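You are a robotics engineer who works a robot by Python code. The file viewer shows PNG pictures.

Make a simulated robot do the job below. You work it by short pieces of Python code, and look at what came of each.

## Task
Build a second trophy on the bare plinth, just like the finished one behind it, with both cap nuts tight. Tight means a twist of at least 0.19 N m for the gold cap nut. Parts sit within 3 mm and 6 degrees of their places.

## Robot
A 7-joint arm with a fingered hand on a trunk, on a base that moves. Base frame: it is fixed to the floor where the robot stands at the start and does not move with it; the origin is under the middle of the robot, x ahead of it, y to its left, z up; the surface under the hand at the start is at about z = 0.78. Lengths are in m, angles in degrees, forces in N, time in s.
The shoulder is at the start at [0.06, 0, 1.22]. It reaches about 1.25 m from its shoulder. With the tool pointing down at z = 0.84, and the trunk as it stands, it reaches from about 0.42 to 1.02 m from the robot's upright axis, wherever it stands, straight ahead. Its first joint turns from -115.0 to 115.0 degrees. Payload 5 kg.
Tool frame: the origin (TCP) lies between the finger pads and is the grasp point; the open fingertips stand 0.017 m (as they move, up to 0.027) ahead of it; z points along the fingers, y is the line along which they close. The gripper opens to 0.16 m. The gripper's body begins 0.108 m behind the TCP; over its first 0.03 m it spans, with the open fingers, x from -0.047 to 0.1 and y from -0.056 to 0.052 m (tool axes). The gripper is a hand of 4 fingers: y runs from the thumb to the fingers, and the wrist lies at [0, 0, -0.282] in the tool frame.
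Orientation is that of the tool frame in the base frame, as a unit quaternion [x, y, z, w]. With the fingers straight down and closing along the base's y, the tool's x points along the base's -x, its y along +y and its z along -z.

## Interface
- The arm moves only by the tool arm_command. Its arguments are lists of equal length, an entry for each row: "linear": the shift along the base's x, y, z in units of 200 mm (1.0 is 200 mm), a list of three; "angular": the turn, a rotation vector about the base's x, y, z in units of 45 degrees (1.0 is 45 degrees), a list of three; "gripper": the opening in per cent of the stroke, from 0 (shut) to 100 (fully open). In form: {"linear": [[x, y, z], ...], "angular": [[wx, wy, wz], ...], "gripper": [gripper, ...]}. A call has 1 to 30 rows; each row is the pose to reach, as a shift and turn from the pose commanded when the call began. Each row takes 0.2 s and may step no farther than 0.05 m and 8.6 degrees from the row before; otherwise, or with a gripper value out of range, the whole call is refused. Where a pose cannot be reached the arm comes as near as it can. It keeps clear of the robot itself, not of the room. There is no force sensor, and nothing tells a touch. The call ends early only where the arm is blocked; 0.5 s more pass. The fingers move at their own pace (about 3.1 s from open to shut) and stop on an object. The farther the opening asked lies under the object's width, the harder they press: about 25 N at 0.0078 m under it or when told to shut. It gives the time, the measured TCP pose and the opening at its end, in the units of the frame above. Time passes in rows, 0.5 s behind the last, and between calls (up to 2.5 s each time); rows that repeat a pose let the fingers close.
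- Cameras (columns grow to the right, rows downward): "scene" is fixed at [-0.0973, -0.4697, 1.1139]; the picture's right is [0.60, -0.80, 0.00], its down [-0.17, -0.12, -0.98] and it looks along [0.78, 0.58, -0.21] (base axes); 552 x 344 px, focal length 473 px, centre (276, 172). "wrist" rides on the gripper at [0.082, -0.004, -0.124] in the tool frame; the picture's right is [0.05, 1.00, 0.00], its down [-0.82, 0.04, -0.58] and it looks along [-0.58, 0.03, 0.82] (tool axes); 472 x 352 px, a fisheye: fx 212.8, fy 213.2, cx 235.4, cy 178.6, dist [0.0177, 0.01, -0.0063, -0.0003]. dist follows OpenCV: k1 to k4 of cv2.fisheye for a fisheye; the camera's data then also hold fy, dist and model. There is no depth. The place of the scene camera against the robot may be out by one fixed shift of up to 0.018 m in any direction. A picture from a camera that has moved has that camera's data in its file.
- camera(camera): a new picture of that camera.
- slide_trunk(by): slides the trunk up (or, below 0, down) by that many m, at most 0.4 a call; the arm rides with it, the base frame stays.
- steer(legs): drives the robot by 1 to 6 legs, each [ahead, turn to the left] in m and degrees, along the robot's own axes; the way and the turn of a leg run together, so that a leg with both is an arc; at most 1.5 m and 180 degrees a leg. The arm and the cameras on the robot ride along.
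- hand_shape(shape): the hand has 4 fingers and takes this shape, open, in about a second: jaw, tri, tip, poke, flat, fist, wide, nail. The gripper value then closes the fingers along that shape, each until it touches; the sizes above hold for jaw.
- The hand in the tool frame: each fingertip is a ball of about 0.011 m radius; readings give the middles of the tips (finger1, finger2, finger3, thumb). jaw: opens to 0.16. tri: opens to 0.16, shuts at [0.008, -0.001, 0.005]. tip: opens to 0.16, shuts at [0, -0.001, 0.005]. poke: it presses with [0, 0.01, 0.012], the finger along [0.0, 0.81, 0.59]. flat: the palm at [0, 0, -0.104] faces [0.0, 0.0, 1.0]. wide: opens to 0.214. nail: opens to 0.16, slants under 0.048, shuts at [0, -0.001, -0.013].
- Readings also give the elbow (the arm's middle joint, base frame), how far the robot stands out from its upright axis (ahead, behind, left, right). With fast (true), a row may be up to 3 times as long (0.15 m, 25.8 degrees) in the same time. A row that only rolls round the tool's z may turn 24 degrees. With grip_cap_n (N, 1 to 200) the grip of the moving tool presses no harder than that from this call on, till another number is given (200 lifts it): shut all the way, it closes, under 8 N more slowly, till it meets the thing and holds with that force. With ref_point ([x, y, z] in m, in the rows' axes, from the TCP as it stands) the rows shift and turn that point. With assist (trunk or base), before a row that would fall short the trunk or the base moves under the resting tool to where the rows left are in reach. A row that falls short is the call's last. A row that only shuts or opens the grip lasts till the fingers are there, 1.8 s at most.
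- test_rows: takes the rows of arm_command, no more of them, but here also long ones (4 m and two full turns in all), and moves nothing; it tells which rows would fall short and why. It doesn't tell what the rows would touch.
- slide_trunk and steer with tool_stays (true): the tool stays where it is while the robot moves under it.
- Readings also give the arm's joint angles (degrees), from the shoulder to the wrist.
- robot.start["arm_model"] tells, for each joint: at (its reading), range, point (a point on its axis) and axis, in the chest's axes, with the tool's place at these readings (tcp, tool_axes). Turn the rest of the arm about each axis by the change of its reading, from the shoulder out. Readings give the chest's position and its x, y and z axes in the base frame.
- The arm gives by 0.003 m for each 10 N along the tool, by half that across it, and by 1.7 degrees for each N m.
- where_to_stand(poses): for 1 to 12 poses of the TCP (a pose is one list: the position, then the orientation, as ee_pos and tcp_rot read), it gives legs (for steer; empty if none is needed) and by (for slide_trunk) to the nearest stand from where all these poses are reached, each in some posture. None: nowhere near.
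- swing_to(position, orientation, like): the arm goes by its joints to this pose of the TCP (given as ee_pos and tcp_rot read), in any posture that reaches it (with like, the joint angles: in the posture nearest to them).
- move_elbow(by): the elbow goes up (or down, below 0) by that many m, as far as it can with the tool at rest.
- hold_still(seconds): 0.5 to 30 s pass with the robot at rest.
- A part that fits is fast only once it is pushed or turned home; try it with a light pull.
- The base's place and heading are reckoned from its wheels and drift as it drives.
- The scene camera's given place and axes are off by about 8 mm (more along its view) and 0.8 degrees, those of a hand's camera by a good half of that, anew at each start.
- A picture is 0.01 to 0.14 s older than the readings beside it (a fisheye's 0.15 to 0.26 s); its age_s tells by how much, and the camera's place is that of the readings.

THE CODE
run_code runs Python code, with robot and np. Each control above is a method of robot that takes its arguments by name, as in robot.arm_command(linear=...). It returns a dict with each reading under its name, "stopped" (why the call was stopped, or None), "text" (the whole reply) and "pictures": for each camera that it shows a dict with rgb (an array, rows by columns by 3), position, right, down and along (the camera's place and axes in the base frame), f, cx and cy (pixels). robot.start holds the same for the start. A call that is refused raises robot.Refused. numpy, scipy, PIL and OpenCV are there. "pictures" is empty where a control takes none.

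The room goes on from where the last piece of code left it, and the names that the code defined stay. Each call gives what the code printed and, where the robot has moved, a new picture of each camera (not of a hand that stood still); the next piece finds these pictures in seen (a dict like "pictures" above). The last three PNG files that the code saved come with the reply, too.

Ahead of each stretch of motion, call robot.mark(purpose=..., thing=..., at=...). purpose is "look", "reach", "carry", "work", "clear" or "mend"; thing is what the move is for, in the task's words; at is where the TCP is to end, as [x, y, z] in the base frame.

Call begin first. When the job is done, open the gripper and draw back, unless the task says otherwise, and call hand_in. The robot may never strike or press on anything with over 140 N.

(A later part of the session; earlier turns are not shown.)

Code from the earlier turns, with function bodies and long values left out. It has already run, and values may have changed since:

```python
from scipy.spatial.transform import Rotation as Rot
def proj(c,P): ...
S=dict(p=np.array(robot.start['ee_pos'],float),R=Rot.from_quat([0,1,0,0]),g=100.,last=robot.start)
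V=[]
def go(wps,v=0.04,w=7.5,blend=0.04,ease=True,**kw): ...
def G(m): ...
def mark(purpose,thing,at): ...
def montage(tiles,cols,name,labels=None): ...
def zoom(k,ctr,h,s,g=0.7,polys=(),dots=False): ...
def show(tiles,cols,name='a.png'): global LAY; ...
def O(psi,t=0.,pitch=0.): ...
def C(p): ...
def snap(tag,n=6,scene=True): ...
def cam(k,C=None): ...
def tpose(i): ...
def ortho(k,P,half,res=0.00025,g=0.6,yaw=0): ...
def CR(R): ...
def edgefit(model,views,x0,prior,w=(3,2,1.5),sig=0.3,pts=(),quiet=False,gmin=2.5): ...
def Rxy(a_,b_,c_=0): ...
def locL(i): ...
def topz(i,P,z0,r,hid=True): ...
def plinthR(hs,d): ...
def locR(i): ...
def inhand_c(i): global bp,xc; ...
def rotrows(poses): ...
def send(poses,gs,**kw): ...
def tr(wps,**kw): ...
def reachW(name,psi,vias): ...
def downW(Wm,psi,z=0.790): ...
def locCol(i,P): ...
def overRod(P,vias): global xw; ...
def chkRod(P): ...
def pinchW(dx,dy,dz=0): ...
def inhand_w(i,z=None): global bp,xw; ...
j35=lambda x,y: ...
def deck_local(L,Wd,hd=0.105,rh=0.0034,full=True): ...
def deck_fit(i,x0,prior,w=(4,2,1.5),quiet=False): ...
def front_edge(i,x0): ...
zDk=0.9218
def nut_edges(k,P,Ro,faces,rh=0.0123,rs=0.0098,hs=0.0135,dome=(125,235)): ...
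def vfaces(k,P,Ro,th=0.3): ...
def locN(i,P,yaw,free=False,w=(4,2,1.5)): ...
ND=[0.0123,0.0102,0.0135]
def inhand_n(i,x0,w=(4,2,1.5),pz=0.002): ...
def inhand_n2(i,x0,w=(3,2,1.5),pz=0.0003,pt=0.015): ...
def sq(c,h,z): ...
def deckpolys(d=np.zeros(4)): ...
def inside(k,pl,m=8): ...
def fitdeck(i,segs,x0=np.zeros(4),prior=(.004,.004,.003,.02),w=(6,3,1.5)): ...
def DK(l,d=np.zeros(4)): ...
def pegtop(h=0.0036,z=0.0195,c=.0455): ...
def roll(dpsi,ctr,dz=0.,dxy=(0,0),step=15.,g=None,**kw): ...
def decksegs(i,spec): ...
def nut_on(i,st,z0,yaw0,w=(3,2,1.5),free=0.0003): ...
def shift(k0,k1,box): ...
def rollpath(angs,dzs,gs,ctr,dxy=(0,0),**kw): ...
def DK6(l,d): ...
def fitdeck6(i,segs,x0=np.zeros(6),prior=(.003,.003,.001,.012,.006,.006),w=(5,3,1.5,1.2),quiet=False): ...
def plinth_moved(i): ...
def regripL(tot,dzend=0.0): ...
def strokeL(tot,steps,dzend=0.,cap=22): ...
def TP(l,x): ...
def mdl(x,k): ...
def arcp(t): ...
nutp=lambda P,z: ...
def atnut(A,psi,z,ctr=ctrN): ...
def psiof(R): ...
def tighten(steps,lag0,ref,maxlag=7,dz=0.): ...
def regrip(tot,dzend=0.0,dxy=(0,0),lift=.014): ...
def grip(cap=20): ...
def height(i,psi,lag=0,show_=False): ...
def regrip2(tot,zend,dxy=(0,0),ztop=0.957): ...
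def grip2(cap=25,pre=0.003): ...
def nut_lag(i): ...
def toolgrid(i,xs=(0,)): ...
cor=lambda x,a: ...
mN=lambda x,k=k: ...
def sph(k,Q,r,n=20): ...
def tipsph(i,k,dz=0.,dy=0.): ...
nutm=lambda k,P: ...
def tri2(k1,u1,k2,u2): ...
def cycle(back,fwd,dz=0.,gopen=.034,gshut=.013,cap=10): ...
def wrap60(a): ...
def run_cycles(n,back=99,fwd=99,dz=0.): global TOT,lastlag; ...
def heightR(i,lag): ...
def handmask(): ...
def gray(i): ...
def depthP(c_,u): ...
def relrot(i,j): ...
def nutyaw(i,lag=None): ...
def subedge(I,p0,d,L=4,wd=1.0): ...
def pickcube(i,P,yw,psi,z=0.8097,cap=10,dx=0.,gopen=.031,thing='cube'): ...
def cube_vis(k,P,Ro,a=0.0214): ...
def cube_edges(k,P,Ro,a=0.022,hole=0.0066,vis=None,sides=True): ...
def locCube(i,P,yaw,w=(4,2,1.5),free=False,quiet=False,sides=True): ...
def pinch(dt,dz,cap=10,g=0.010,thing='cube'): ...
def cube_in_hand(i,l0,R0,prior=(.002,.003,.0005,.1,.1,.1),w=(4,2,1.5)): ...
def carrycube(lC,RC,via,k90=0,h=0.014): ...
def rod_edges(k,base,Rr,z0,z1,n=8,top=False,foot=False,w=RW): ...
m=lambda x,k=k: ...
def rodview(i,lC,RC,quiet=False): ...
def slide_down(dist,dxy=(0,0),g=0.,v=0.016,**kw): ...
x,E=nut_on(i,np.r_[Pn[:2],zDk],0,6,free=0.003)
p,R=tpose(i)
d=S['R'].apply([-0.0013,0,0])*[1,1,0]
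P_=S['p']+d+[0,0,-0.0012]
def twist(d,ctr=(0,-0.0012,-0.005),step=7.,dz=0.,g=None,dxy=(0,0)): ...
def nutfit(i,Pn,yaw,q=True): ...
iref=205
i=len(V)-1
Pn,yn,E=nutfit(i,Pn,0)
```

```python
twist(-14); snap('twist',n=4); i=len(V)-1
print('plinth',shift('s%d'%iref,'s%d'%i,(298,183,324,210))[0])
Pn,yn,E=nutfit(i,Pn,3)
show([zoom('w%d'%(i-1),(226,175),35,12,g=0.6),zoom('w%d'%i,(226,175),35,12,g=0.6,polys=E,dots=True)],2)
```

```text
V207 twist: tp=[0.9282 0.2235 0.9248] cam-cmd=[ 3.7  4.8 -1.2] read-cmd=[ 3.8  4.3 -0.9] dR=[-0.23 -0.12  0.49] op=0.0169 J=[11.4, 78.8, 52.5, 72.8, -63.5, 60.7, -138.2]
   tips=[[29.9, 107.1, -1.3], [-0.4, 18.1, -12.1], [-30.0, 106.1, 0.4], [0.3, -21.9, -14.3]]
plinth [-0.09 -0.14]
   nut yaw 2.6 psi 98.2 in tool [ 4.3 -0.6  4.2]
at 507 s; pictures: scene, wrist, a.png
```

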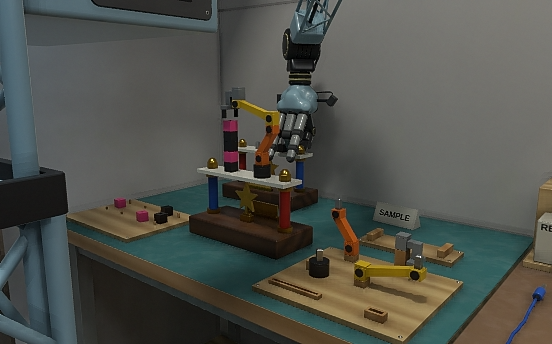

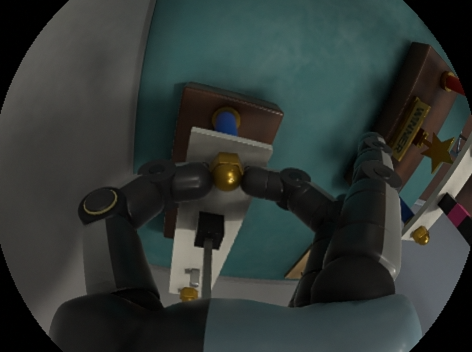

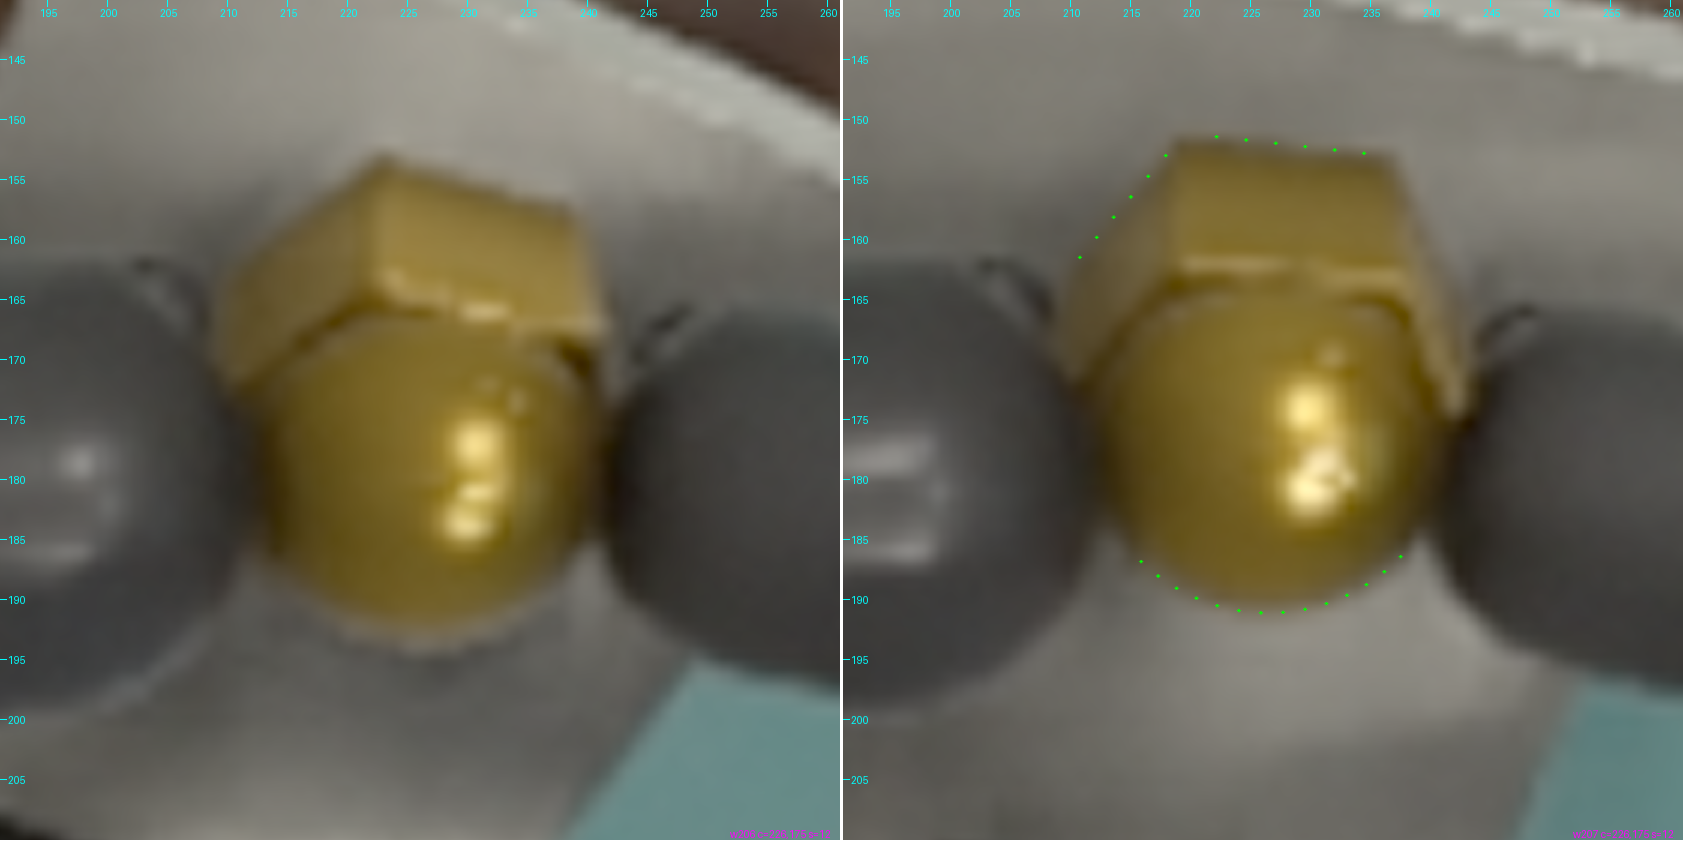

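```python
for i in range(78,len(V)):
    v=V[i]; e=(Rot.from_quat(v['q'])*v['cR'].inv()).as_rotvec(degrees=True); e2=(v['tR']*v['cR'].inv()).as_rotvec(degrees=True); d=(v['p']-v['cp'])*1000
    print(i,v['tag'][:12].ljust(12),'%5.0f'%psiof(v['cR']),'rz %5.2f %5.2f'%(e[2],e2[2]),'rxy %5.2f %5.2f'%(e2[0],e2[1]),'d',d.round(1),'f',(v['tips'][:,1]*1000).round(0).astype(int))
```

```text
6  25  26 -27]
121 gripped low     -7 rz  0.48  0.55 rxy  0.05 -0.21 d [0.8 1.4 0.1] f [ 11  22  25 -21]
122 gripped low     -7 rz  0.48  0.61 rxy -0.03 -0.10 d [ 1.3  0.1 -1.7] f [ 11  22  24 -20]
123 gripped low     -7 rz  0.14  0.08 rxy -0.37 -0.16 d [ 2.4  0.6 -1. ] f [ 13  22  14 -20]
124 preload         -7 rz  0.14  0.11 rxy -0.21 -0.07 d [1.  0.7 2. ] f [  6  22   7 -18]
125 turn           -17 rz  0.11  0.04 rxy  0.08  0.26 d [ 3.4 -0.2  2.1] f [  6  22   7 -18]
126 turn           -27 rz  0.18  0.06 rxy -0.26 -0.01 d [ 3.2 -0.2  2. ] f [  6  22   7 -18]
127 turn           -41 rz  0.29  0.14 rxy -0.02  0.18 d [ 1.  -0.4  2.9] f [  6  22   7 -18]
128 turn           -55 rz  0.22  0.21 rxy -0.20  0.38 d [ 0.8 -0.2  2.7] f [  6  22   7 -18]
129 turn           -69 rz  0.19  0.21 rxy -0.03  0.42 d [ 0.2 -0.   2.2] f [  6  22   7 -18]
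130 turn           -83 rz  0.22  0.27 rxy -0.01  0.71 d [ 0.4 -0.1  0.8] f [  6  22   7 -18]
131 turn           -97 rz  0.28  0.43 rxy -0.08  0.45 d [1.3 1.8 2.1] f [  6  22   7 -18]
132 turn          -108 rz  0.18  0.13 rxy  0.08  0.34 d [1.4 2.3 2.3] f [  6  22   7 -18]
133 turn          -119 rz  0.43  0.32 rxy  0.13  0.44 d [1.4 2.5 2.4] f [  6  22   7 -18]
134 turn          -130 rz  0.30  0.40 rxy  0.31  0.25 d [2.3 3.4 0.7] f [  6  23   7 -18]
135 turn          -141 rz  0.51  0.47 rxy  0.38  0.06 d [2.4 3.7 1.4] f [  6  23   7 -16]
136 pull          -141 rz  0.29  0.34 rxy  0.57  0.27 d [ 1.6  4.8 -1.7] f [  6  24   6 -16]
137 gripped        111 rz -0.07  0.03 rxy  0.09 -0.60 d [5.2 1.4 2.3] f [  7  23   8 -18]
138 turn            96 rz  0.00  0.06 rxy -0.01 -0.79 d [5.4 1.5 2.3] f [  7  22   8 -17]
139 turn            81 rz  0.17  0.14 rxy -0.23 -0.55 d [5.9 2.9 2.7] f [  7  22   8 -17]
140 over nut A      16 rz  0.35  0.50 rxy -0.46 -0.12 d [ 3.2  0.9 -3.1] f [ 28  30  28 -31]
141 at nut A        12 rz  0.09  0.05 rxy -0.48  0.25 d [ 2.   1.6 -2.7] f [ 27  27  26 -29]
142 nut A lifted    12 rz  0.09  0.18 rxy -0.39  0.05 d [ 2.3  0.5 -1.5] f [ 16  17  17 -18]
143 at nut A        22 rz -0.15 -0.16 rxy -0.39  0.02 d [ 3.1  1.8 -1.3] f [ 27  26  26 -27]
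144 pinched         22 rz -0.15 -0.10 rxy -0.31  0.10 d [3.5 1.4 0.3] f [ 11  23  13 -18]
145 pinched         22 rz -0.15 -0.13 rxy -0.21  0.05 d [1.9 2.4 0. ] f [ 16  23  12 -20]
146 nut A lifted    22 rz -0.15 -0.03 rxy -0.30 -0.02 d [ 2.6  1.9 -1.2] f [ 15  23  12 -20]
147 nut A over r   -62 rz  0.40  0.27 rxy -0.23  0.28 d [ 3.4 -0.6 -0.2] f [ 14  22  12 -20]
148 nut A on stu   -61 rz -0.23 -0.28 rxy  0.03  0.02 d [4.6 0.4 5.5] f [ 15  19  12 -18]
149 open on stud   -61 rz -0.23 -0.16 rxy -0.12  0.19 d [4.  1.1 0.7] f [ 21  27  22 -26]
150 pinch          -61 rz -0.23 -0.23 rxy -0.02  0.34 d [ 3.4  1.3 -0.9] f [ 15  22  15 -20]
151 stroke 1      -158 rz  0.17  0.24 rxy  0.34  0.03 d [ 2.9  2.3 -1.1] f [ 13  22  12 -20]
152 stroke        -159 rz  0.11  0.18 rxy  0.34  0.09 d [ 3.9  1.6 -2. ] f [ 14  20  14 -16]
153 stroke        -159 rz -0.23 -0.31 rxy  0.14 -0.00 d [ 2.1  0.7 -0.8] f [ 14  22  15 -19]
154 stroke        -159 rz -0.22 -0.23 rxy  0.51  0.11 d [ 2.3  0.6 -0.6] f [ 16  22  13 -20]
155 stroke        -159 rz -0.00  0.18 rxy  0.21 -0.21 d [ 1.6  2.2 -0.3] f [ 15  20  13 -16]
156 stroke        -159 rz  0.00  0.10 rxy  0.35  0.08 d [ 1.8  1.7 -0.5] f [ 14  20  15 -17]
157 stroke        -159 rz  0.00  0.02 rxy  0.36  0.28 d [ 4.3  2.1 -0.2] f [ 14  20  15 -18]
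158 stroke        -159 rz  0.00  0.08 rxy  0.33 -0.02 d [ 3.2  2.2 -0.5] f [ 12  23  13 -18]
159 stroke        -159 rz -0.23 -0.11 rxy  0.19  0.09 d [ 3.2  2.1 -0.9] f [ 14  23  15 -20]
160 stroke        -159 rz -0.11  0.01 rxy  0.45  0.16 d [ 1.9  2.  -2. ] f [ 15  20  13 -16]
161 stroke        -159 rz -0.34 -0.14 rxy  0.30  0.04 d [ 3.7  1.5 -1.6] f [ 14  20  18 -17]
162 stroke        -159 rz -0.11 -0.09 rxy  0.33  0.13 d [ 3.3  3.1 -0. ] f [ 14  22  15 -19]
163 stroke        -159 rz  0.25  0.24 rxy  0.44  0.08 d [ 3.5  1.3 -0.2] f [ 14  22  15 -19]
164 stroke        -159 rz -0.22 -0.09 rxy  0.38  0.01 d [ 3.6  1.2 -0.7] f [ 13  20  13 -17]
165 stroke        -159 rz -0.11 -0.01 rxy  0.61  0.16 d [ 3.9  1.8 -0.5] f [ 13  21  13 -17]
166 stroke        -159 rz -0.11 -0.04 rxy  0.44  0.11 d [ 2.6  2.  -0.6] f [ 16  21  14 -19]
167 stroke        -159 rz  0.11  0.08 rxy  0.46  0.17 d [2.5 2.6 0.2] f [ 15  23  14 -20]
168 stroke        -159 rz -0.22 -0.14 rxy  0.47  0.02 d [ 2.3  0.9 -1.6] f [ 16  19  16 -18]
169 stroke        -159 rz -0.45 -0.39 rxy  0.55  0.02 d [2.7 2.2 0.3] f [ 16  22  15 -17]
170 gripped        -97 rz  0.05 -0.06 rxy -0.07  0.38 d [0.8 2.9 3.6] f [  6  24   7 -17]
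171 turn          -109 rz  0.05  0.08 rxy  0.32  0.47 d [2.2 2.  2.8] f [  6  20   7 -13]
172 turn          -121 rz  0.35  0.39 rxy  0.36  0.42 d [1.9 0.9 1.5] f [  6  20   6 -13]
173 turn          -133 rz  0.40  0.49 rxy  0.66  0.23 d [2.2 2.5 4.4] f [  6  20   6 -13]
174 turn          -145 rz  0.54  0.57 rxy  0.72  0.01 d [2.9 4.2 4.7] f [  7  20   7 -13]
175 turn          -157 rz  0.00 -0.00 rxy  0.69  0.01 d [3.5 3.1 1.7] f [ 15  20  15 -19]
176 settled       -157 rz  0.00 -0.00 rxy  0.69  0.01 d [3.5 3.1 1.7] f [ 15  20  15 -19]
177 gripped        -62 rz  0.16  0.28 rxy -0.25  0.47 d [ 2.4 -0.2  5.2] f [  7  23   7 -15]
178 twist          -86 rz  0.08  0.17 rxy -0.30  0.70 d [ 2.7 -1.8  5.9] f [ 12  22  12 -15]
179 settled        -86 rz  0.08  0.17 rxy -0.30  0.70 d [ 2.7 -1.8  5.9] f [ 12  22  12 -15]
180 open           -68 rz  0.28  0.30 rxy -0.18  0.43 d [ 3.3  2.2 -0.8] f [ 26  27  26 -29]
181 gripped        -68 rz  0.28  0.42 rxy -0.34  0.52 d [ 2.4 -0.   4. ] f [  5  23   7 -17]
182 twist          -86 rz -0.08  0.11 rxy -0.07  0.56 d [2.1 2.1 4.3] f [  2  23   4 -13]
183 twist         -108 rz  0.45  0.36 rxy  0.25  0.42 d [2.3 8.8 4.1] f [-1 23  0 -8]
184 open          -108 rz  0.04  0.17 rxy  0.03  0.17 d [4.5 1.2 0.9] f [ 27  30  27 -30]
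185 gripped       -108 rz  0.13  0.30 rxy  0.26  0.15 d [2.5 4.6 7. ] f [  4  25   4 -11]
186 turn          -128 rz  0.63  0.72 rxy  0.46 -0.23 d [5.2 9.2 7.1] f [  4  25   4 -10]
187 released      -128 rz -0.04  0.09 rxy  0.23  0.22 d [ 2.4  1.3 -0.9] f [ 16  31  16 -20]
188 over left nu   -11 rz  0.00 -0.01 rxy -0.21  0.19 d [ 2.3  0.3 -1. ] f [ 28  27  28 -29]
189 gripped        -11 rz  0.12  0.15 rxy -0.49  0.16 d [ 2.6 -1.4  4.8] f [ -4  21  -8 -12]
190 turn           -31 rz  0.40  0.31 rxy -0.36  0.23 d [ 5.3 -2.1  6. ] f [  0  20  -3 -14]
191 left nut rel   -31 rz  0.29  0.19 rxy -0.16  0.34 d [ 2.   1.6 -1.3] f [ 19  28  16 -27]
192 over K3         82 rz  0.06  0.17 rxy -0.40 -0.28 d [ 1.7  3.7 -1.7] f [ 28  29  28 -31]
193 at cube         81 rz  0.09  0.23 rxy -0.08 -0.29 d [3.8 1.  1.2] f [ 26  26  25 -26]
194 at cube agai    81 rz  0.09  0.23 rxy -0.08 -0.29 d [3.8 1.  1.2] f [ 26  26  25 -26]
195 cube pinched    81 rz  0.17  0.11 rxy  0.01 -0.27 d [ 3.1 -0.4  0.9] f [ 10  21   7 -24]
196 cube lifted     81 rz  0.09  0.08 rxy -0.04 -0.27 d [3.3 2.3 0.4] f [  3  21   0 -19]
197 cube over ro    88 rz -0.03  0.04 rxy -0.27 -0.05 d [3.3 2.9 1.2] f [  2  21  -1 -19]
198 cube at tip     88 rz -0.02 -0.06 rxy -0.43 -0.22 d [4.2 1.6 0.4] f [  2  21  -1 -19]
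199 cube on tip     88 rz -0.03  0.05 rxy -0.36 -0.14 d [2.9 0.9 0.9] f [  2  19  -1 -19]
200 cube down       88 rz  0.11 -0.02 rxy -0.08 -0.37 d [ 3.   2.1 -0.7] f [  1  19  -2 -19]
201 cube release    88 rz  0.11  0.01 rxy -0.04 -0.50 d [ 3.7  0.2 -0.8] f [ 27  28  27 -30]
202 above right    112 rz  0.11  0.17 rxy -0.00 -0.51 d [ 0.5  1.4 -1.6] f [ 40  41  40 -42]
203 nail over ri   125 rz  0.07  0.16 rxy -0.09 -0.20 d [ 2.6  0.7 -0.2] f [125  28 124 -33]
204 nail at nut    125 rz  0.07  0.20 rxy -0.03 -0.14 d [ 2.3  0.6 -0.8] f [125  23 123 -28]
205 nail gripped   125 rz  0.22  0.28 rxy  0.01 -0.28 d [ 4.6  1.3 -1. ] f [107  19 102 -22]
206 twist          112 rz  0.11  0.26 rxy -0.22 -0.33 d [ 3.4  1.5 -0.2] f [107  19 106 -22]
207 twist           98 rz  0.36  0.49 rxy -0.23 -0.12 d [ 3.8  4.3 -0.9] f [107  18 106 -22]
at 507 s; pictures: none, as the robot has not moved
```

```python
rows=[]
for i in list(range(80,140))+list(range(150,191)):
    v=V[i]; t=v['tips']*1000
    if t[1,1]-t[3,1]>47: continue
    try: lag=nut_lag(i)
    except Exception as e: continue
    rows.append((i,lag[0],t[1,1]-t[3,1],v['p'][2],lag[1],lag[2],t[0,1],t[1,1],t[3,1]))
    print(i,v['tag'][:8],'lag %4.0f dist %.1f z %.4f u %.1f v %.1f sc %.2f'%(lag[0],t[1,1]-t[3,1],v['p'][2],lag[1],lag[2],lag[3]),t[:,1].round(0),'g%.3f'%(v['g']*.0016))
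```

```text
6 turn lag  -14 dist 39.7 z 0.9434 u 229.3 v 160.8 sc 0.31 [  9.  22.   8. -18.] g0.008
87 turn lag   -5 dist 41.2 z 0.9442 u 231.7 v 158.6 sc 0.17 [  6.  23.   9. -18.] g0.008
88 turn lag   -2 dist 41.2 z 0.9437 u 230.4 v 159.4 sc 0.34 [  6.  23.   9. -18.] g0.008
89 turn lag    0 dist 41.0 z 0.9445 u 230.9 v 160.1 sc 0.37 [  6.  23.   9. -18.] g0.008
90 turn lag   -1 dist 41.0 z 0.9434 u 231.4 v 159.5 sc 0.37 [  6.  23.   9. -18.] g0.008
91 turn lag    1 dist 39.5 z 0.9444 u 231.7 v 156.4 sc 0.25 [  9.  23.   9. -16.] g0.006
92 turn lag    1 dist 40.7 z 0.9447 u 231.4 v 156.9 sc 0.29 [  9.  23.   9. -18.] g0.006
93 turn lag    2 dist 40.7 z 0.9448 u 231.3 v 158.0 sc 0.31 [  9.  23.   9. -18.] g0.006
94 turn lag   -1 dist 40.7 z 0.9444 u 232.1 v 157.1 sc 0.32 [  9.  23.   9. -18.] g0.006
95 turn lag   19 dist 32.0 z 0.9507 u 226.5 v 150.5 sc 0.05 [ 30.  14.  12. -18.] g0.006
96 let down lag  -23 dist 24.1 z 0.9465 u 231.3 v 170.4 sc 0.08 [ 28.  11.  12. -13.] g0.006
97 let down lag  -24 dist 28.8 z 0.9446 u 228.3 v 143.8 sc 0.10 [ 20.  13.  13. -16.] g0.006
100 gripped lag    2 dist 40.4 z 0.9451 u 230.4 v 156.2 sc 0.27 [ 10.  22.  11. -19.] g0.006
101 turn lag   -1 dist 39.7 z 0.9465 u 230.2 v 155.9 sc 0.32 [  8.  22.   9. -18.] g0.006
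102 turn lag   -3 dist 39.7 z 0.9463 u 230.3 v 155.4 sc 0.22 [  7.  22.   8. -18.] g0.006
103 turn lag   -3 dist 40.1 z 0.9473 u 230.4 v 155.1 sc 0.28 [  7.  22.   8. -18.] g0.006
104 turn lag   -2 dist 40.1 z 0.9476 u 230.2 v 155.4 sc 0.29 [  7.  22.   8. -18.] g0.006
105 turn lag   -3 dist 38.8 z 0.9465 u 230.6 v 155.1 sc 0.20 [  7.  22.   8. -17.] g0.006
106 turn lag   -3 dist 40.4 z 0.9464 u 230.6 v 155.5 sc 0.18 [  6.  22.   8. -18.] g0.006
107 turn lag    1 dist 40.4 z 0.9478 u 230.2 v 155.6 sc 0.16 [  8.  22.  10. -18.] g0.006
108 turn lag    0 dist 40.4 z 0.9476 u 230.2 v 155.6 sc 0.27 [  7.  22.   8. -18.] g0.006
109 turn lag   -1 dist 40.4 z 0.9476 u 230.1 v 155.0 sc 0.28 [  7.  22.   9. -18.] g0.006
110 turn lag   -5 dist 40.4 z 0.9469 u 230.2 v 155.6 sc 0.29 [  7.  22.   9. -18.] g0.006
111 turn lag   -5 dist 40.4 z 0.9484 u 230.0 v 156.6 sc 0.35 [  7.  22.   9. -18.] g0.006
112 turn lag   -5 dist 40.4 z 0.9477 u 230.0 v 156.4 sc 0.34 [  7.  22.   9. -18.] g0.006
113 turn lag   -4 dist 40.4 z 0.9469 u 230.1 v 156.1 sc 0.32 [  7.  22.   9. -18.] g0.006
114 turn lag   -5 dist 40.4 z 0.9469 u 230.7 v 155.8 sc 0.32 [  7.  22.   9. -18.] g0.006
115 turn lag   -7 dist 40.4 z 0.9471 u 230.8 v 155.0 sc 0.29 [  7.  22.   9. -18.] g0.006
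116 gripped lag   -1 dist 42.3 z 0.9458 u 231.2 v 155.4 sc 0.22 [ 10.  24.  12. -18.] g0.006
117 turn lag   -2 dist 42.2 z 0.9464 u 232.0 v 154.2 sc 0.26 [  9.  25.   9. -17.] g0.006
118 turn lag  -13 dist 39.5 z 0.9486 u 231.1 v 152.8 sc 0.23 [  8.  22.   8. -17.] g0.006
119 turn lag  -17 dist 37.9 z 0.9477 u 229.8 v 151.6 sc 0.23 [ 13.  20.  14. -18.] g0.006
121 gripped  lag    4 dist 43.1 z 0.9426 u 229.1 v 158.8 sc 0.24 [ 11.  22.  25. -21.] g0.003
122 gripped  lag    1 dist 42.3 z 0.9428 u 229.1 v 158.0 sc 0.25 [ 11.  22.  24. -20.] g0.003
123 gripped  lag    2 dist 42.1 z 0.9439 u 230.0 v 155.4 sc 0.21 [ 13.  22.  14. -20.] g0.003
124 preload lag    0 dist 40.3 z 0.9434 u 231.1 v 155.1 sc 0.23 [  6.  22.   7. -18.] g0.000
125 turn lag   -2 dist 40.3 z 0.9435 u 231.4 v 155.2 sc 0.29 [  6.  22.   7. -18.] g0.000
126 turn lag    0 dist 40.5 z 0.9434 u 230.9 v 155.4 sc 0.36 [  6.  22.   7. -18.] g0.000
127 turn lag    1 dist 40.5 z 0.9443 u 230.8 v 155.5 sc 0.37 [  6.  22.   7. -18.] g0.000
128 turn lag   -2 dist 40.5 z 0.9441 u 230.4 v 155.9 sc 0.30 [  6.  22.   7. -18.] g0.000
129 turn lag   -6 dist 40.5 z 0.9436 u 230.1 v 156.0 sc 0.32 [  6.  22.   7. -18.] g0.000
130 turn lag   -7 dist 40.5 z 0.9422 u 230.0 v 156.9 sc 0.38 [  6.  22.   7. -18.] g0.000
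131 turn lag   -6 dist 40.5 z 0.9435 u 229.8 v 157.8 sc 0.30 [  6.  22.   7. -18.] g0.000
132 turn lag  -10 dist 40.5 z 0.9437 u 230.3 v 157.8 sc 0.33 [  6.  22.   7. -18.] g0.000
133 turn lag  -11 dist 40.5 z 0.9438 u 230.6 v 157.6 sc 0.33 [  6.  22.   7. -18.] g0.000
134 turn lag  -14 dist 40.6 z 0.9421 u 231.7 v 157.8 sc 0.32 [  6.  23.   7. -18.] g0.000
135 turn lag  -14 dist 39.1 z 0.9428 u 231.4 v 157.4 sc 0.28 [  6.  23.   7. -16.] g0.000
136 pull lag  -15 dist 39.5 z 0.9462 u 232.1 v 156.0 sc 0.30 [  6.  24.   6. -16.] g0.000
137 gripped lag   -5 dist 41.1 z 0.9451 u 230.8 v 154.6 sc 0.23 [  7.  23.   8. -18.] g0.000
138 turn lag  -15 dist 39.6 z 0.9451 u 231.6 v 154.0 sc 0.26 [  7.  22.   8. -17.] g0.000
139 turn lag  -28 dist 39.6 z 0.9455 u 231.3 v 153.5 sc 0.20 [  7.  22.   8. -17.] g0.000
150 pinch lag   -2 dist 42.2 z 0.9449 u 229.1 v 158.6 sc 0.27 [ 15.  22.  15. -20.] g0.013
151 stroke 1 lag   -8 dist 41.7 z 0.9447 u 230.2 v 158.9 sc 0.35 [ 13.  22.  12. -20.] g0.013
152 stroke lag   16 dist 36.3 z 0.9438 u 231.5 v 160.0 sc 0.27 [ 14.  20.  14. -16.] g0.013
153 stroke lag   -7 dist 40.5 z 0.9450 u 230.4 v 158.5 sc 0.35 [ 14.  22.  15. -19.] g0.013
154 stroke lag   24 dist 41.8 z 0.9452 u 230.6 v 158.2 sc 0.34 [ 16.  22.  13. -20.] g0.013
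155 stroke lag  -13 dist 36.0 z 0.9452 u 231.6 v 157.6 sc 0.30 [ 15.  20.  13. -16.] g0.013
156 stroke lag   13 dist 36.5 z 0.9450 u 231.4 v 158.0 sc 0.31 [ 14.  20.  15. -17.] g0.013
157 stroke lag  -12 dist 37.8 z 0.9453 u 230.5 v 158.6 sc 0.31 [ 14.  20.  15. -18.] g0.013
158 stroke lag   20 dist 41.9 z 0.9450 u 231.4 v 157.9 sc 0.31 [ 12.  23.  13. -18.] g0.013
159 stroke lag   -6 dist 43.4 z 0.9446 u 230.8 v 157.9 sc 0.37 [ 14.  23.  15. -20.] g0.013
160 stroke lag   14 dist 35.2 z 0.9435 u 231.4 v 157.9 sc 0.32 [ 15.  20.  13. -16.] g0.013
161 stroke lag   -8 dist 36.9 z 0.9439 u 229.9 v 158.6 sc 0.34 [ 14.  20.  18. -17.] g0.013
162 stroke lag   21 dist 40.8 z 0.9455 u 231.7 v 158.0 sc 0.28 [ 14.  22.  15. -19.] g0.013
163 stroke lag   -1 dist 41.2 z 0.9453 u 232.4 v 156.8 sc 0.23 [ 14.  22.  15. -19.] g0.013
164 stroke lag  -24 dist 36.6 z 0.9448 u 230.9 v 156.8 sc 0.26 [ 13.  20.  13. -17.] g0.013
165 stroke lag   -3 dist 37.8 z 0.9450 u 231.8 v 156.9 sc 0.29 [ 13.  21.  13. -17.] g0.013
166 stroke lag  -26 dist 39.9 z 0.9449 u 231.0 v 156.8 sc 0.29 [ 16.  21.  14. -19.] g0.013
167 stroke lag   -3 dist 42.2 z 0.9457 u 231.4 v 155.6 sc 0.42 [ 15.  23.  14. -20.] g0.013
168 stroke lag   -2 dist 37.1 z 0.9439 u 229.5 v 155.1 sc 0.36 [ 16.  19.  16. -18.] g0.013
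169 stroke lag    3 dist 39.1 z 0.9458 u 232.4 v 154.1 sc 0.25 [ 16.  22.  15. -17.] g0.013
170 gripped lag   24 dist 41.2 z 0.9446 u 228.9 v 158.9 sc 0.13 [  6.  24.   7. -17.] g0.000
171 turn lag   -2 dist 32.9 z 0.9438 u 231.4 v 158.4 sc 0.23 [  6.  20.   7. -13.] g0.000
172 turn lag   -9 dist 33.4 z 0.9425 u 232.0 v 156.9 sc 0.23 [  6.  20.   6. -13.] g0.000
173 turn lag  -13 dist 33.4 z 0.9454 u 232.5 v 156.9 sc 0.26 [  6.  20.   6. -13.] g0.000
174 turn lag  -19 dist 33.4 z 0.9457 u 233.0 v 157.1 sc 0.22 [  7.  20.   7. -13.] g0.000
175 turn lag  -28 dist 38.6 z 0.9427 u 229.5 v 158.9 sc 0.26 [ 15.  20.  15. -19.] g0.000
176 settled lag   28 dist 38.6 z 0.9427 u 229.5 v 158.9 sc 0.26 [ 15.  20.  15. -19.] g0.000
177 gripped lag    6 dist 38.4 z 0.9467 u 232.3 v 153.6 sc 0.26 [  7.  23.   7. -15.] g0.000
178 twist lag  -14 dist 37.8 z 0.9474 u 231.9 v 149.5 sc 0.23 [ 12.  22.  12. -15.] g0.000
179 settled lag  -14 dist 37.8 z 0.9474 u 231.9 v 149.5 sc 0.22 [ 12.  22.  12. -15.] g0.000
181 gripped lag   11 dist 39.9 z 0.9429 u 231.6 v 156.9 sc 0.31 [  5.  23.   7. -17.] g0.000
182 twist lag   13 dist 36.1 z 0.9432 u 232.3 v 159.1 sc 0.27 [  2.  23.   4. -13.] g0.000
183 twist lag    6 dist 30.6 z 0.9430 u 235.6 v 161.2 sc 0.14 [-1. 23.  0. -8.] g0.000
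185 gripped lag    6 dist 36.4 z 0.9470 u 233.8 v 159.1 sc 0.20 [  4.  25.   4. -11.] g0.000
186 turn lag    2 dist 35.0 z 0.9471 u 220.2 v 170.4 sc 0.08 [  4.  25.   4. -10.] g0.000
189 gripped lag   -9 dist 32.3 z 0.9438 u 234.3 v 156.9 sc 0.09 [ -4.  21.  -8. -12.] g0.000
190 turn lag  -17 dist 33.6 z 0.9450 u 233.1 v 152.6 sc 0.15 [  0.  20.  -3. -14.] g0.000
at 507 s; pictures: none, as the robot has not moved
```

```python
mark('clear','right gold cap nut',S['p']+S['off']+[0,0,0.02])
P_=S['p']+[0.0008,0.003,0]
send([(P_,S['R']),(P_,S['R']),(P_+[0,0,.002],S['R']),(P_+[0,0,.012],S['R']),(P_+[0,0,.02],S['R'])],[0,G(.034),G(.038),G(.04),G(.04)])
snap('right nut released',n=6); i=len(V)-1
Pn,yn,E=nutfit(i,Pn,4)
out=[ortho('w%d'%j,np.r_[Pn[:2],zDk+0.0114],0.019,res=0.00008,g=0.6) for j in (187,200,203,i)]
montage(out,4,'a.png')
```

```text
V208 right nut released: tp=[0.9307 0.2238 0.9467] cam-cmd=[5.4 2.1 0.7] read-cmd=[4.6 1.9 0.5] dR=[-0.18 -0.17  0.21] op=0.0401 J=[12.0, 77.7, 53.9, 73.2, -63.5, 62.2, -138.1]
   tips=[[30.0, 124.7, -15.2], [-0.2, 30.8, -13.0], [-29.4, 120.6, -11.8], [0.0, -32.8, -13.3]]
   nut yaw 6.2 psi 98.0 in tool [ 3.   0.1 25.7]
at 510 s; pictures: scene, wrist, a.png
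```

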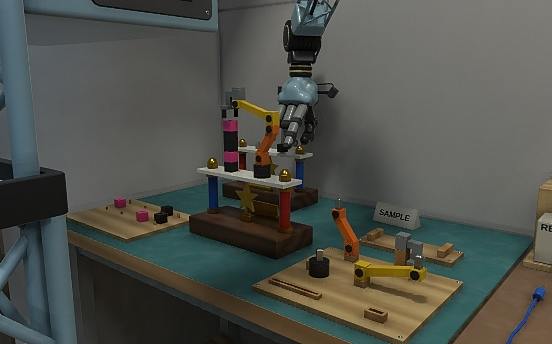

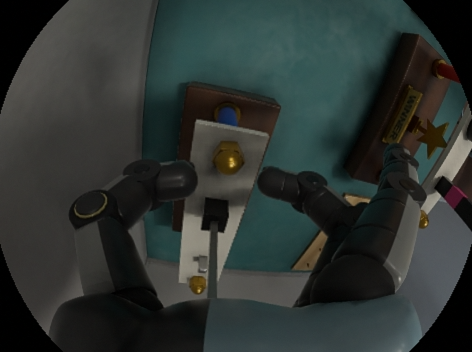

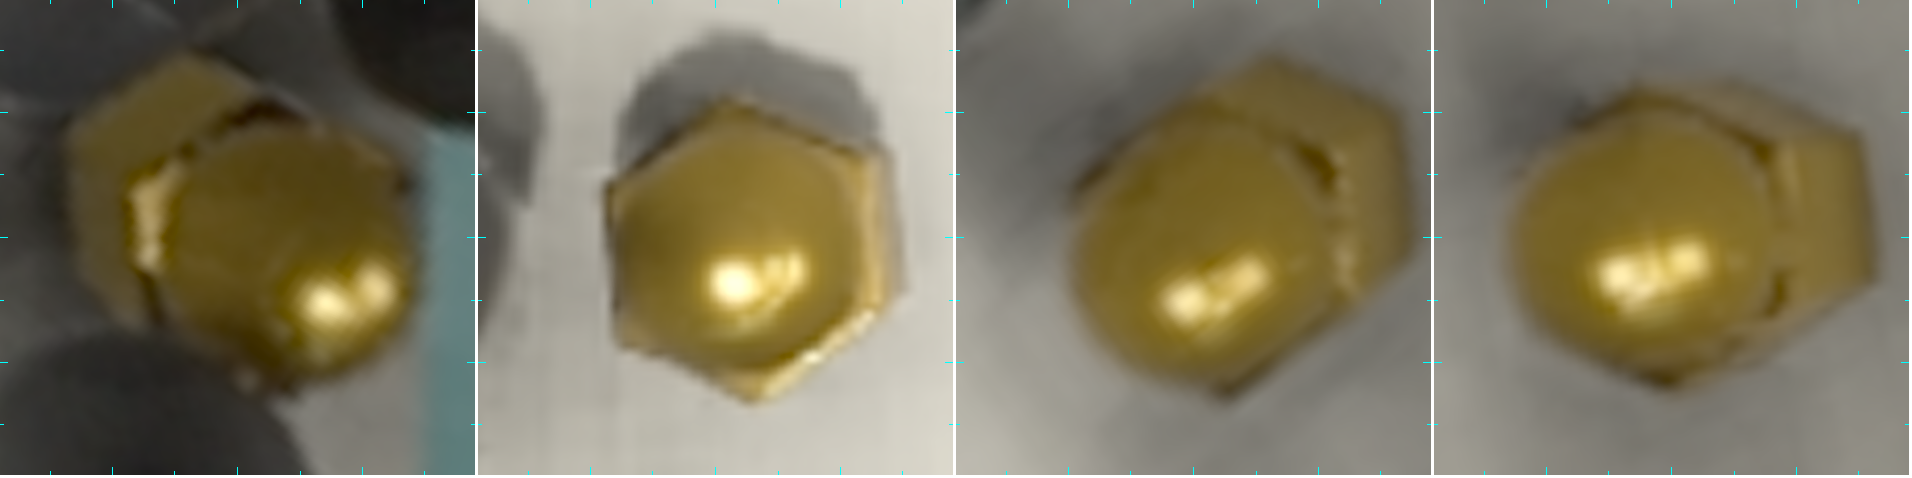

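```python
mark('clear','right gold cap nut',[0.92,0.24,1.06])
p0=S['p'].copy()
go([(np.array([p0[0]-.002,p0[1],1.03]),CR(O(94,-3)),G(.06)),(np.array([0.915,0.245,1.068]),CR(O(88,-4)),G(.08))],v=0.04,blend=0.02)
r=robot.hand_shape(shape='jaw'); S['last']=r; S['g']=100.
RLn=np.array([0.9372,0.4288]); Rw=O(64,-6); S['off']=np.array([0.004,0.0015,-0.0012])
pe=C(np.r_[RLn,0.962])-Rw.apply([0,.0018,.005])*[1,1,0]
mark('reach','left gold cap nut',pe+S['off'])
wps=[(np.array([0.92,0.36,1.066]),CR(O(74,-5)),G(.09)),(np.r_[pe[:2],1.02],CR(Rw),G(.045)),(pe,CR(Rw),G(.034))]
print(tr(wps)); go(wps,v=0.024,w=6,blend=0.03)
snap('over left nut',n=6); i=len(V)-1
PL,yl,E=nutfit(i,RLn,3)
show([zoom('w%d'%i,(228,155),40,10,g=0.6,polys=E,dots=True)],1)
```

```text
every row is in reach (8 rows)
V209 over left nut: tp=[0.9385 0.4279 0.9644] cam-cmd=[3.2 1.6 1.2] read-cmd=[2.3 2.9 2.2] dR=[-0.36 -0.33  0.15] op=0.04 J=[-9.2, 83.1, 52.9, 47.6, -52.2, 70.6, -107.5]
   tips=[[30.2, 25.6, 6.4], [0.6, 25.5, 5.4], [-30.2, 26.6, 5.6], [0.7, -33.7, 3.8]]
   nut yaw 4.2 psi 63.9 in tool [-1.  -2.9 45.8]
at 515 s; pictures: scene, wrist, a.png
```

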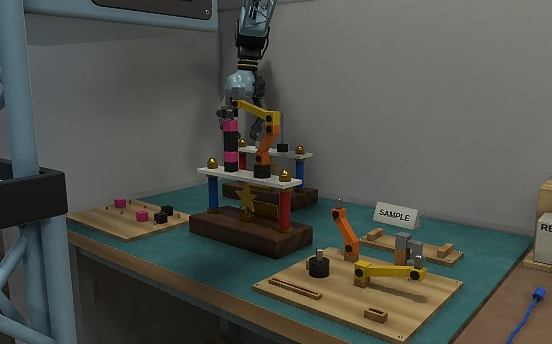

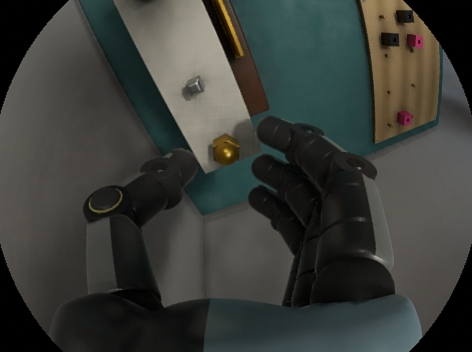

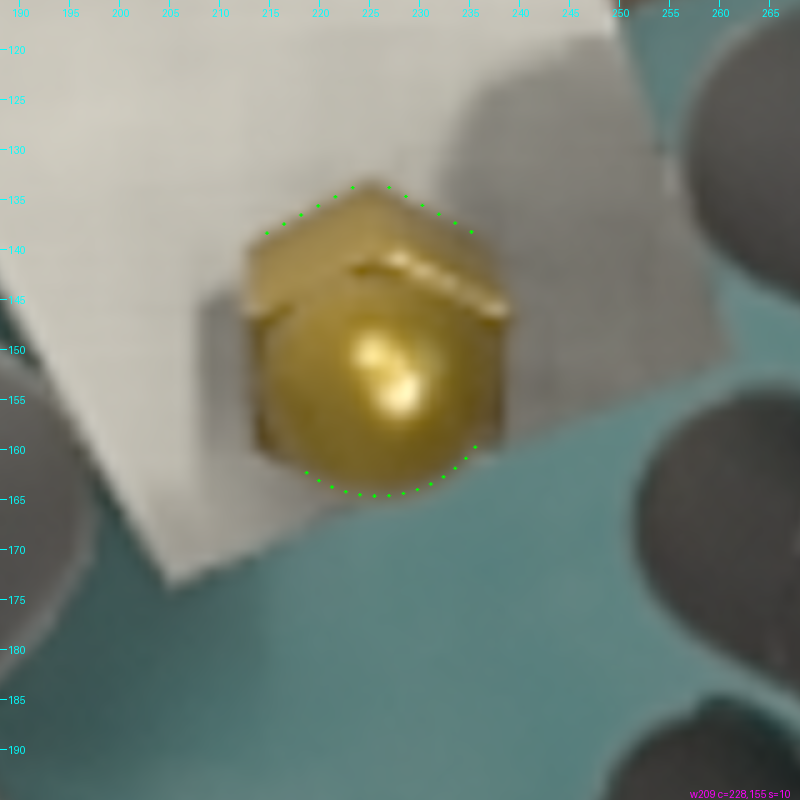

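```python
P_=S['p']+[0,0,-0.0195]
mark('work','left gold cap nut: final tightening',P_+S['off'])
send([(P_+[0,0,h],S['R']) for h in (.012,.005,.001,0)],[G(.033),G(.031),G(.029),G(.027)])
snap('at left nut',n=4,scene=False); i=len(V)-1
PL,yl,E=nutfit(i,PL,4)
show([zoom('w%d'%i,(228,165),40,10,g=0.6,polys=E,dots=True)],1)
```

```text
V210 at left nut: tp=[0.9401 0.4275 0.9442] cam-cmd=[4.8 1.2 0.5] read-cmd=[3.1 1.9 1.1] dR=[-0.19 -0.47  0.09] op=0.0255 J=[-9.6, 84.5, 52.2, 46.6, -52.3, 69.5, -108.0]
   tips=[[29.4, 19.6, 4.5], [0.4, 21.1, 5.8], [-30.7, 20.9, 4.8], [0.0, -20.9, 1.9]]
   nut yaw 3.5 psi 63.8 in tool [-0.8  1.  25.2]
at 516 s; pictures: scene, wrist, a.png
```

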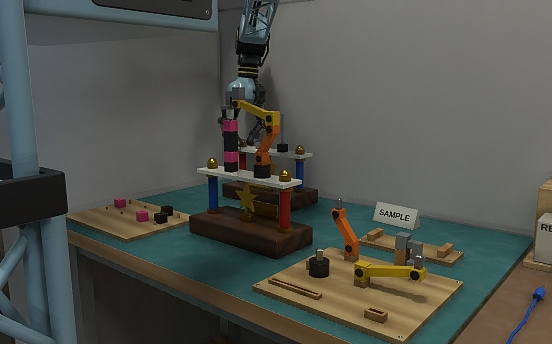

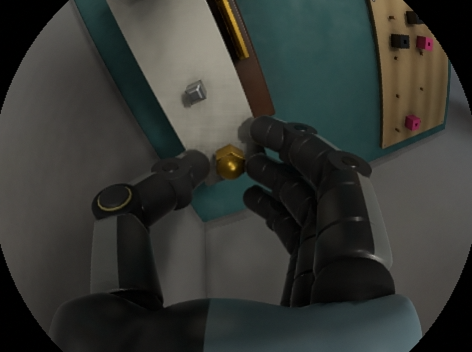

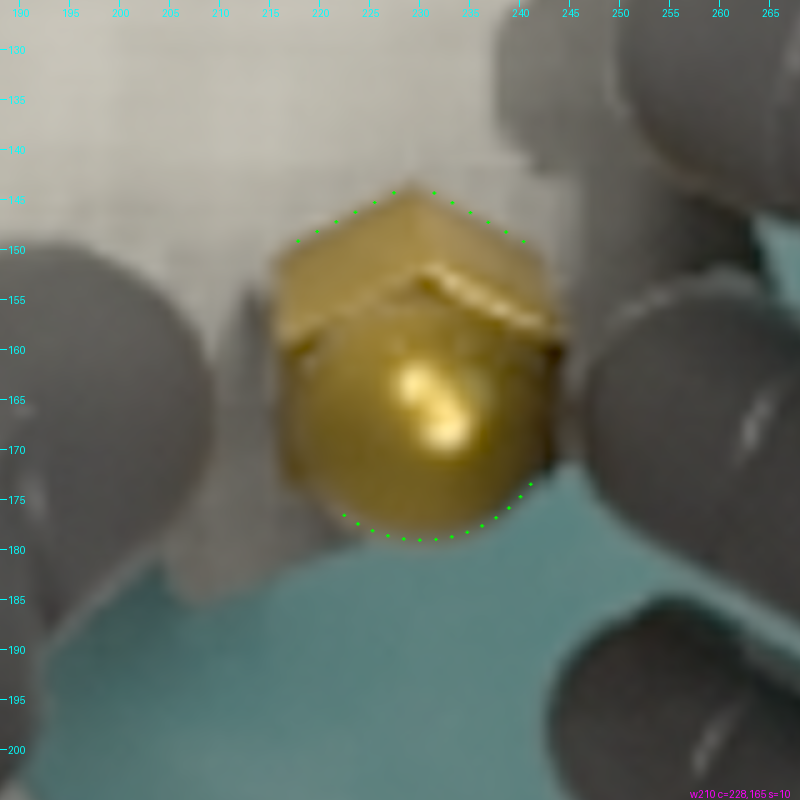

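```python
P_=S['p']+S['R'].apply([0,0.0010,0])*[1,1,0]+[0,0,-0.0010]
send([(P_,S['R'])]*4,[G(.016),G(.003),G(0),G(0)],grip_cap_n=200)
t=np.array(S['last']['fingertips']); print((t*1000).round(1).tolist())
if max(t[0,1],t[2,1])<0.018:
    send([(P_+[0,0,-d*0.004],S['R']) for d in(.4,.8,1,1)],[0]*4)
snap('gripped',n=4); i=len(V)-1; iref=i
PL,yl,E=nutfit(i,PL,4)
show([zoom('w%d'%i,(228,165),40,10,g=0.6,polys=E,dots=True)],1)
```

```text
[[30.2, -5.7, 1.1], [0.4, 21.1, 5.8], [-29.9, -4.0, 1.0], [-0.4, -16.7, 0.6]]
V211 gripped: tp=[0.9419 0.4253 0.9408] cam-cmd=[ 7.5 -1.4  2.1] read-cmd=[ 5.8 -1.8  3.4] dR=[-0.23 -0.68  0.08] op=0.0068 J=[-9.5, 84.7, 52.1, 46.4, -52.4, 69.4, -108.2]
   tips=[[29.6, -7.2, 0.6], [0.1, 21.6, 7.1], [-30.5, -5.1, 1.1], [-0.3, -11.5, 0.0]]
   nut yaw -17.0 psi 63.8 in tool [-2.7  3.7 21.5]
at 520 s; pictures: scene, wrist, a.png
```

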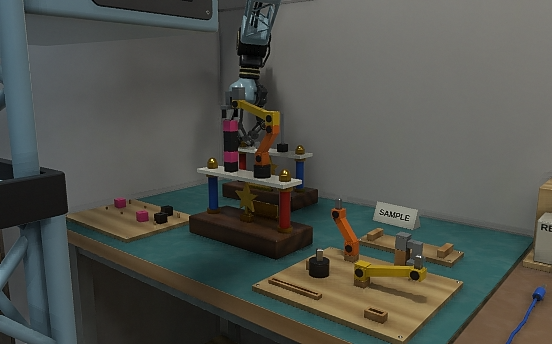

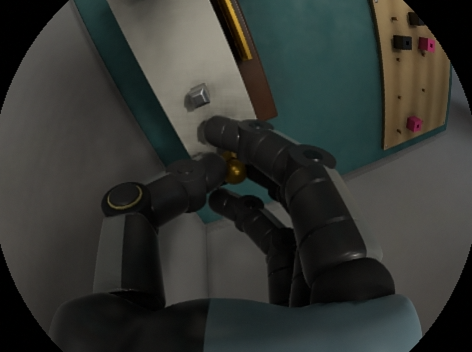

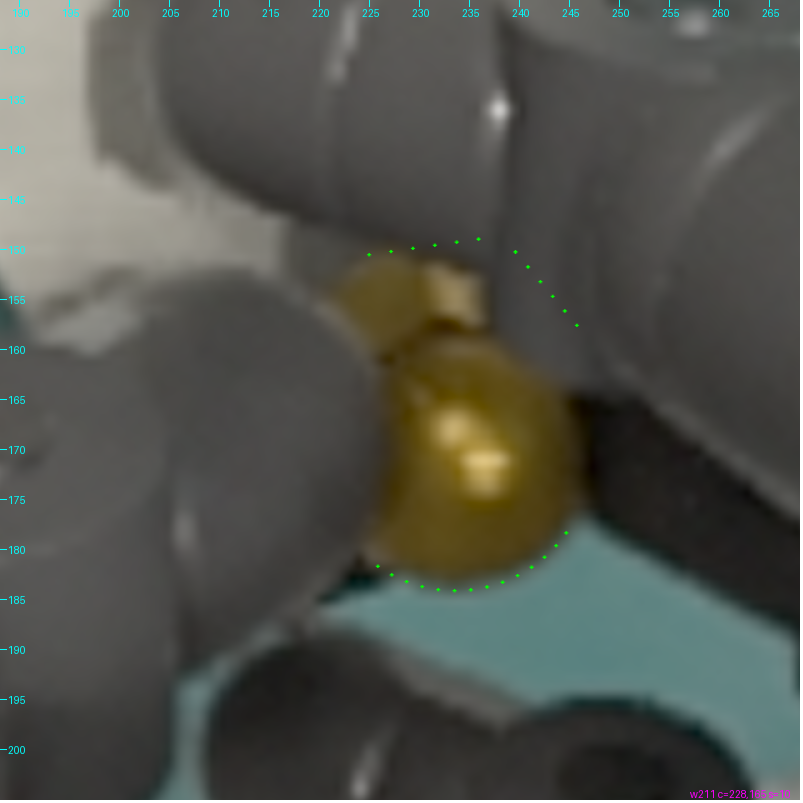

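```python
twist(-16,ctr=(-0.001,0.003,0.005),step=8); snap('twist',n=4); i=len(V)-1
print('plinth',shift('s%d'%iref,'s%d'%i,(298,183,324,210))[0])
out=[ortho('w%d'%j,np.r_[RLn,zDk+0.0114],0.019,res=0.00008,g=0.5) for j in (210,211,i)]
montage(out,3,'b.png')
show([zoom('w%d'%j,(231,165),30,12,g=0.55) for j in (i-1,i)],2)
```

```text
V212 twist: tp=[0.9411 0.423  0.9419] cam-cmd=[ 7.5 -3.1  3.2] read-cmd=[ 6.1 -1.7  3.8] dR=[-0.16 -0.37  0.1 ] op=0.0063 J=[-8.8, 83.3, 50.0, 49.0, -50.0, 66.1, -92.3]
   tips=[[29.6, -7.4, 0.7], [0.1, 21.6, 7.1], [-30.2, -6.1, 1.0], [0.2, -12.0, -1.3]]
plinth [0.04 0.02]
at 521 s; pictures: scene, wrist, b.png, a.png
```

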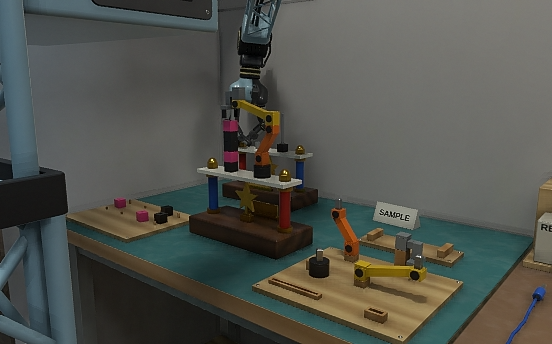

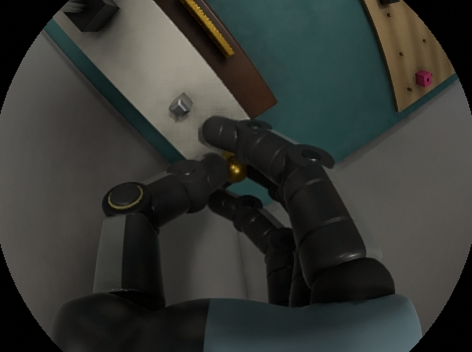

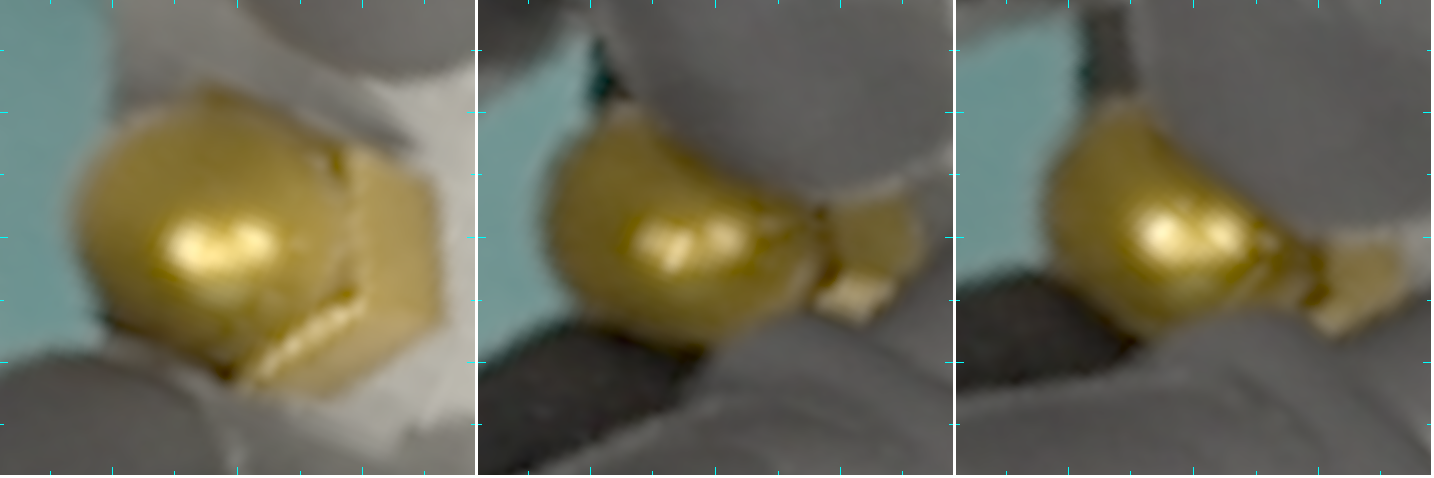

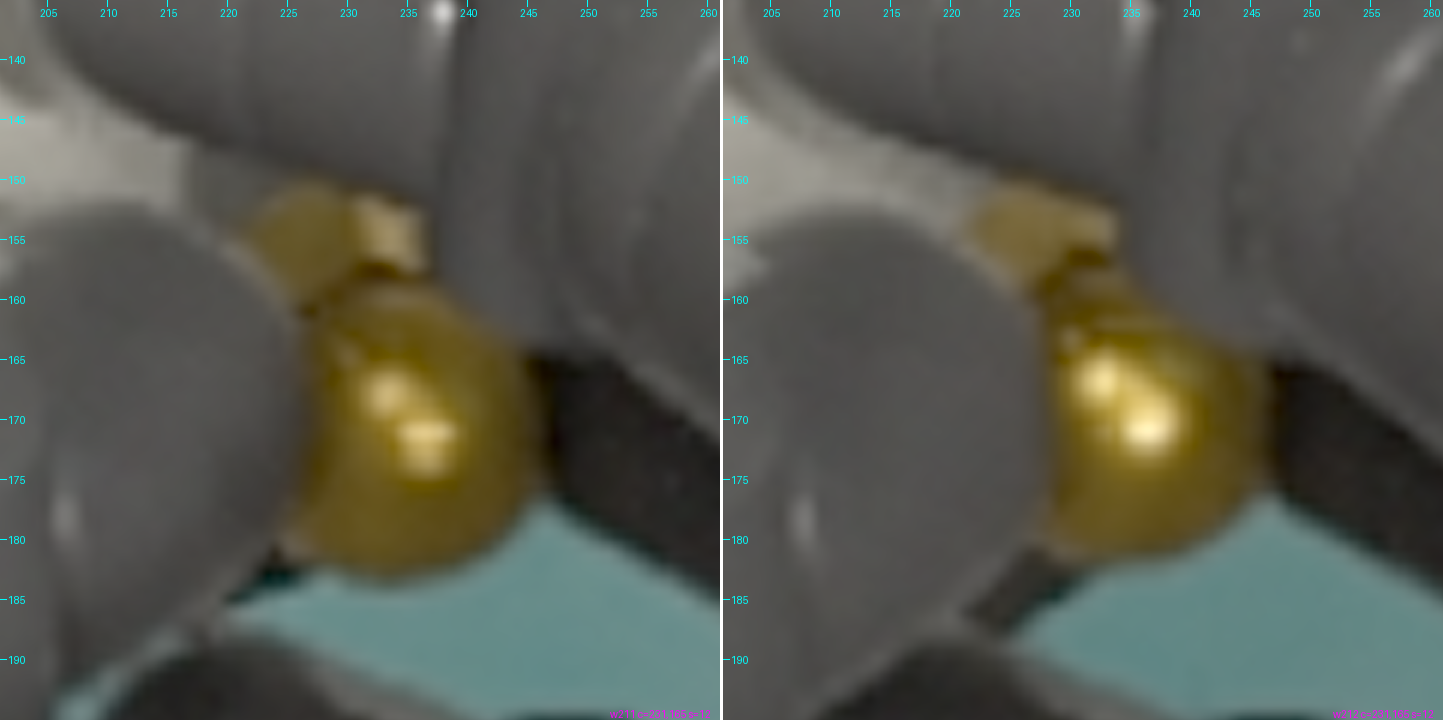

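```python
twist(-20,ctr=(-0.0005,0.003,0.005),step=7); snap('twist',n=4); i=len(V)-1
print('plinth',shift('s%d'%iref,'s%d'%i,(298,183,324,210))[0])
show([zoom('w%d'%j,(231,165),30,12,g=0.55) for j in (i-1,i)],2)
```

```text
V213 twist: tp=[0.939  0.4216 0.9488] cam-cmd=[ 6.5 -3.8 10.1] read-cmd=[ 6.2 -2.6 10.4] dR=[-0.29 -0.53  0.21] op=0.0061 J=[-7.7, 81.4, 48.4, 53.0, -49.2, 62.1, -71.4]
   tips=[[29.6, -7.4, 0.7], [0.2, 20.5, 6.1], [-31.0, -5.2, 0.8], [0.1, -9.8, -1.5]]
plinth [0.07 0.06]
at 522 s; pictures: scene, wrist, a.png
```

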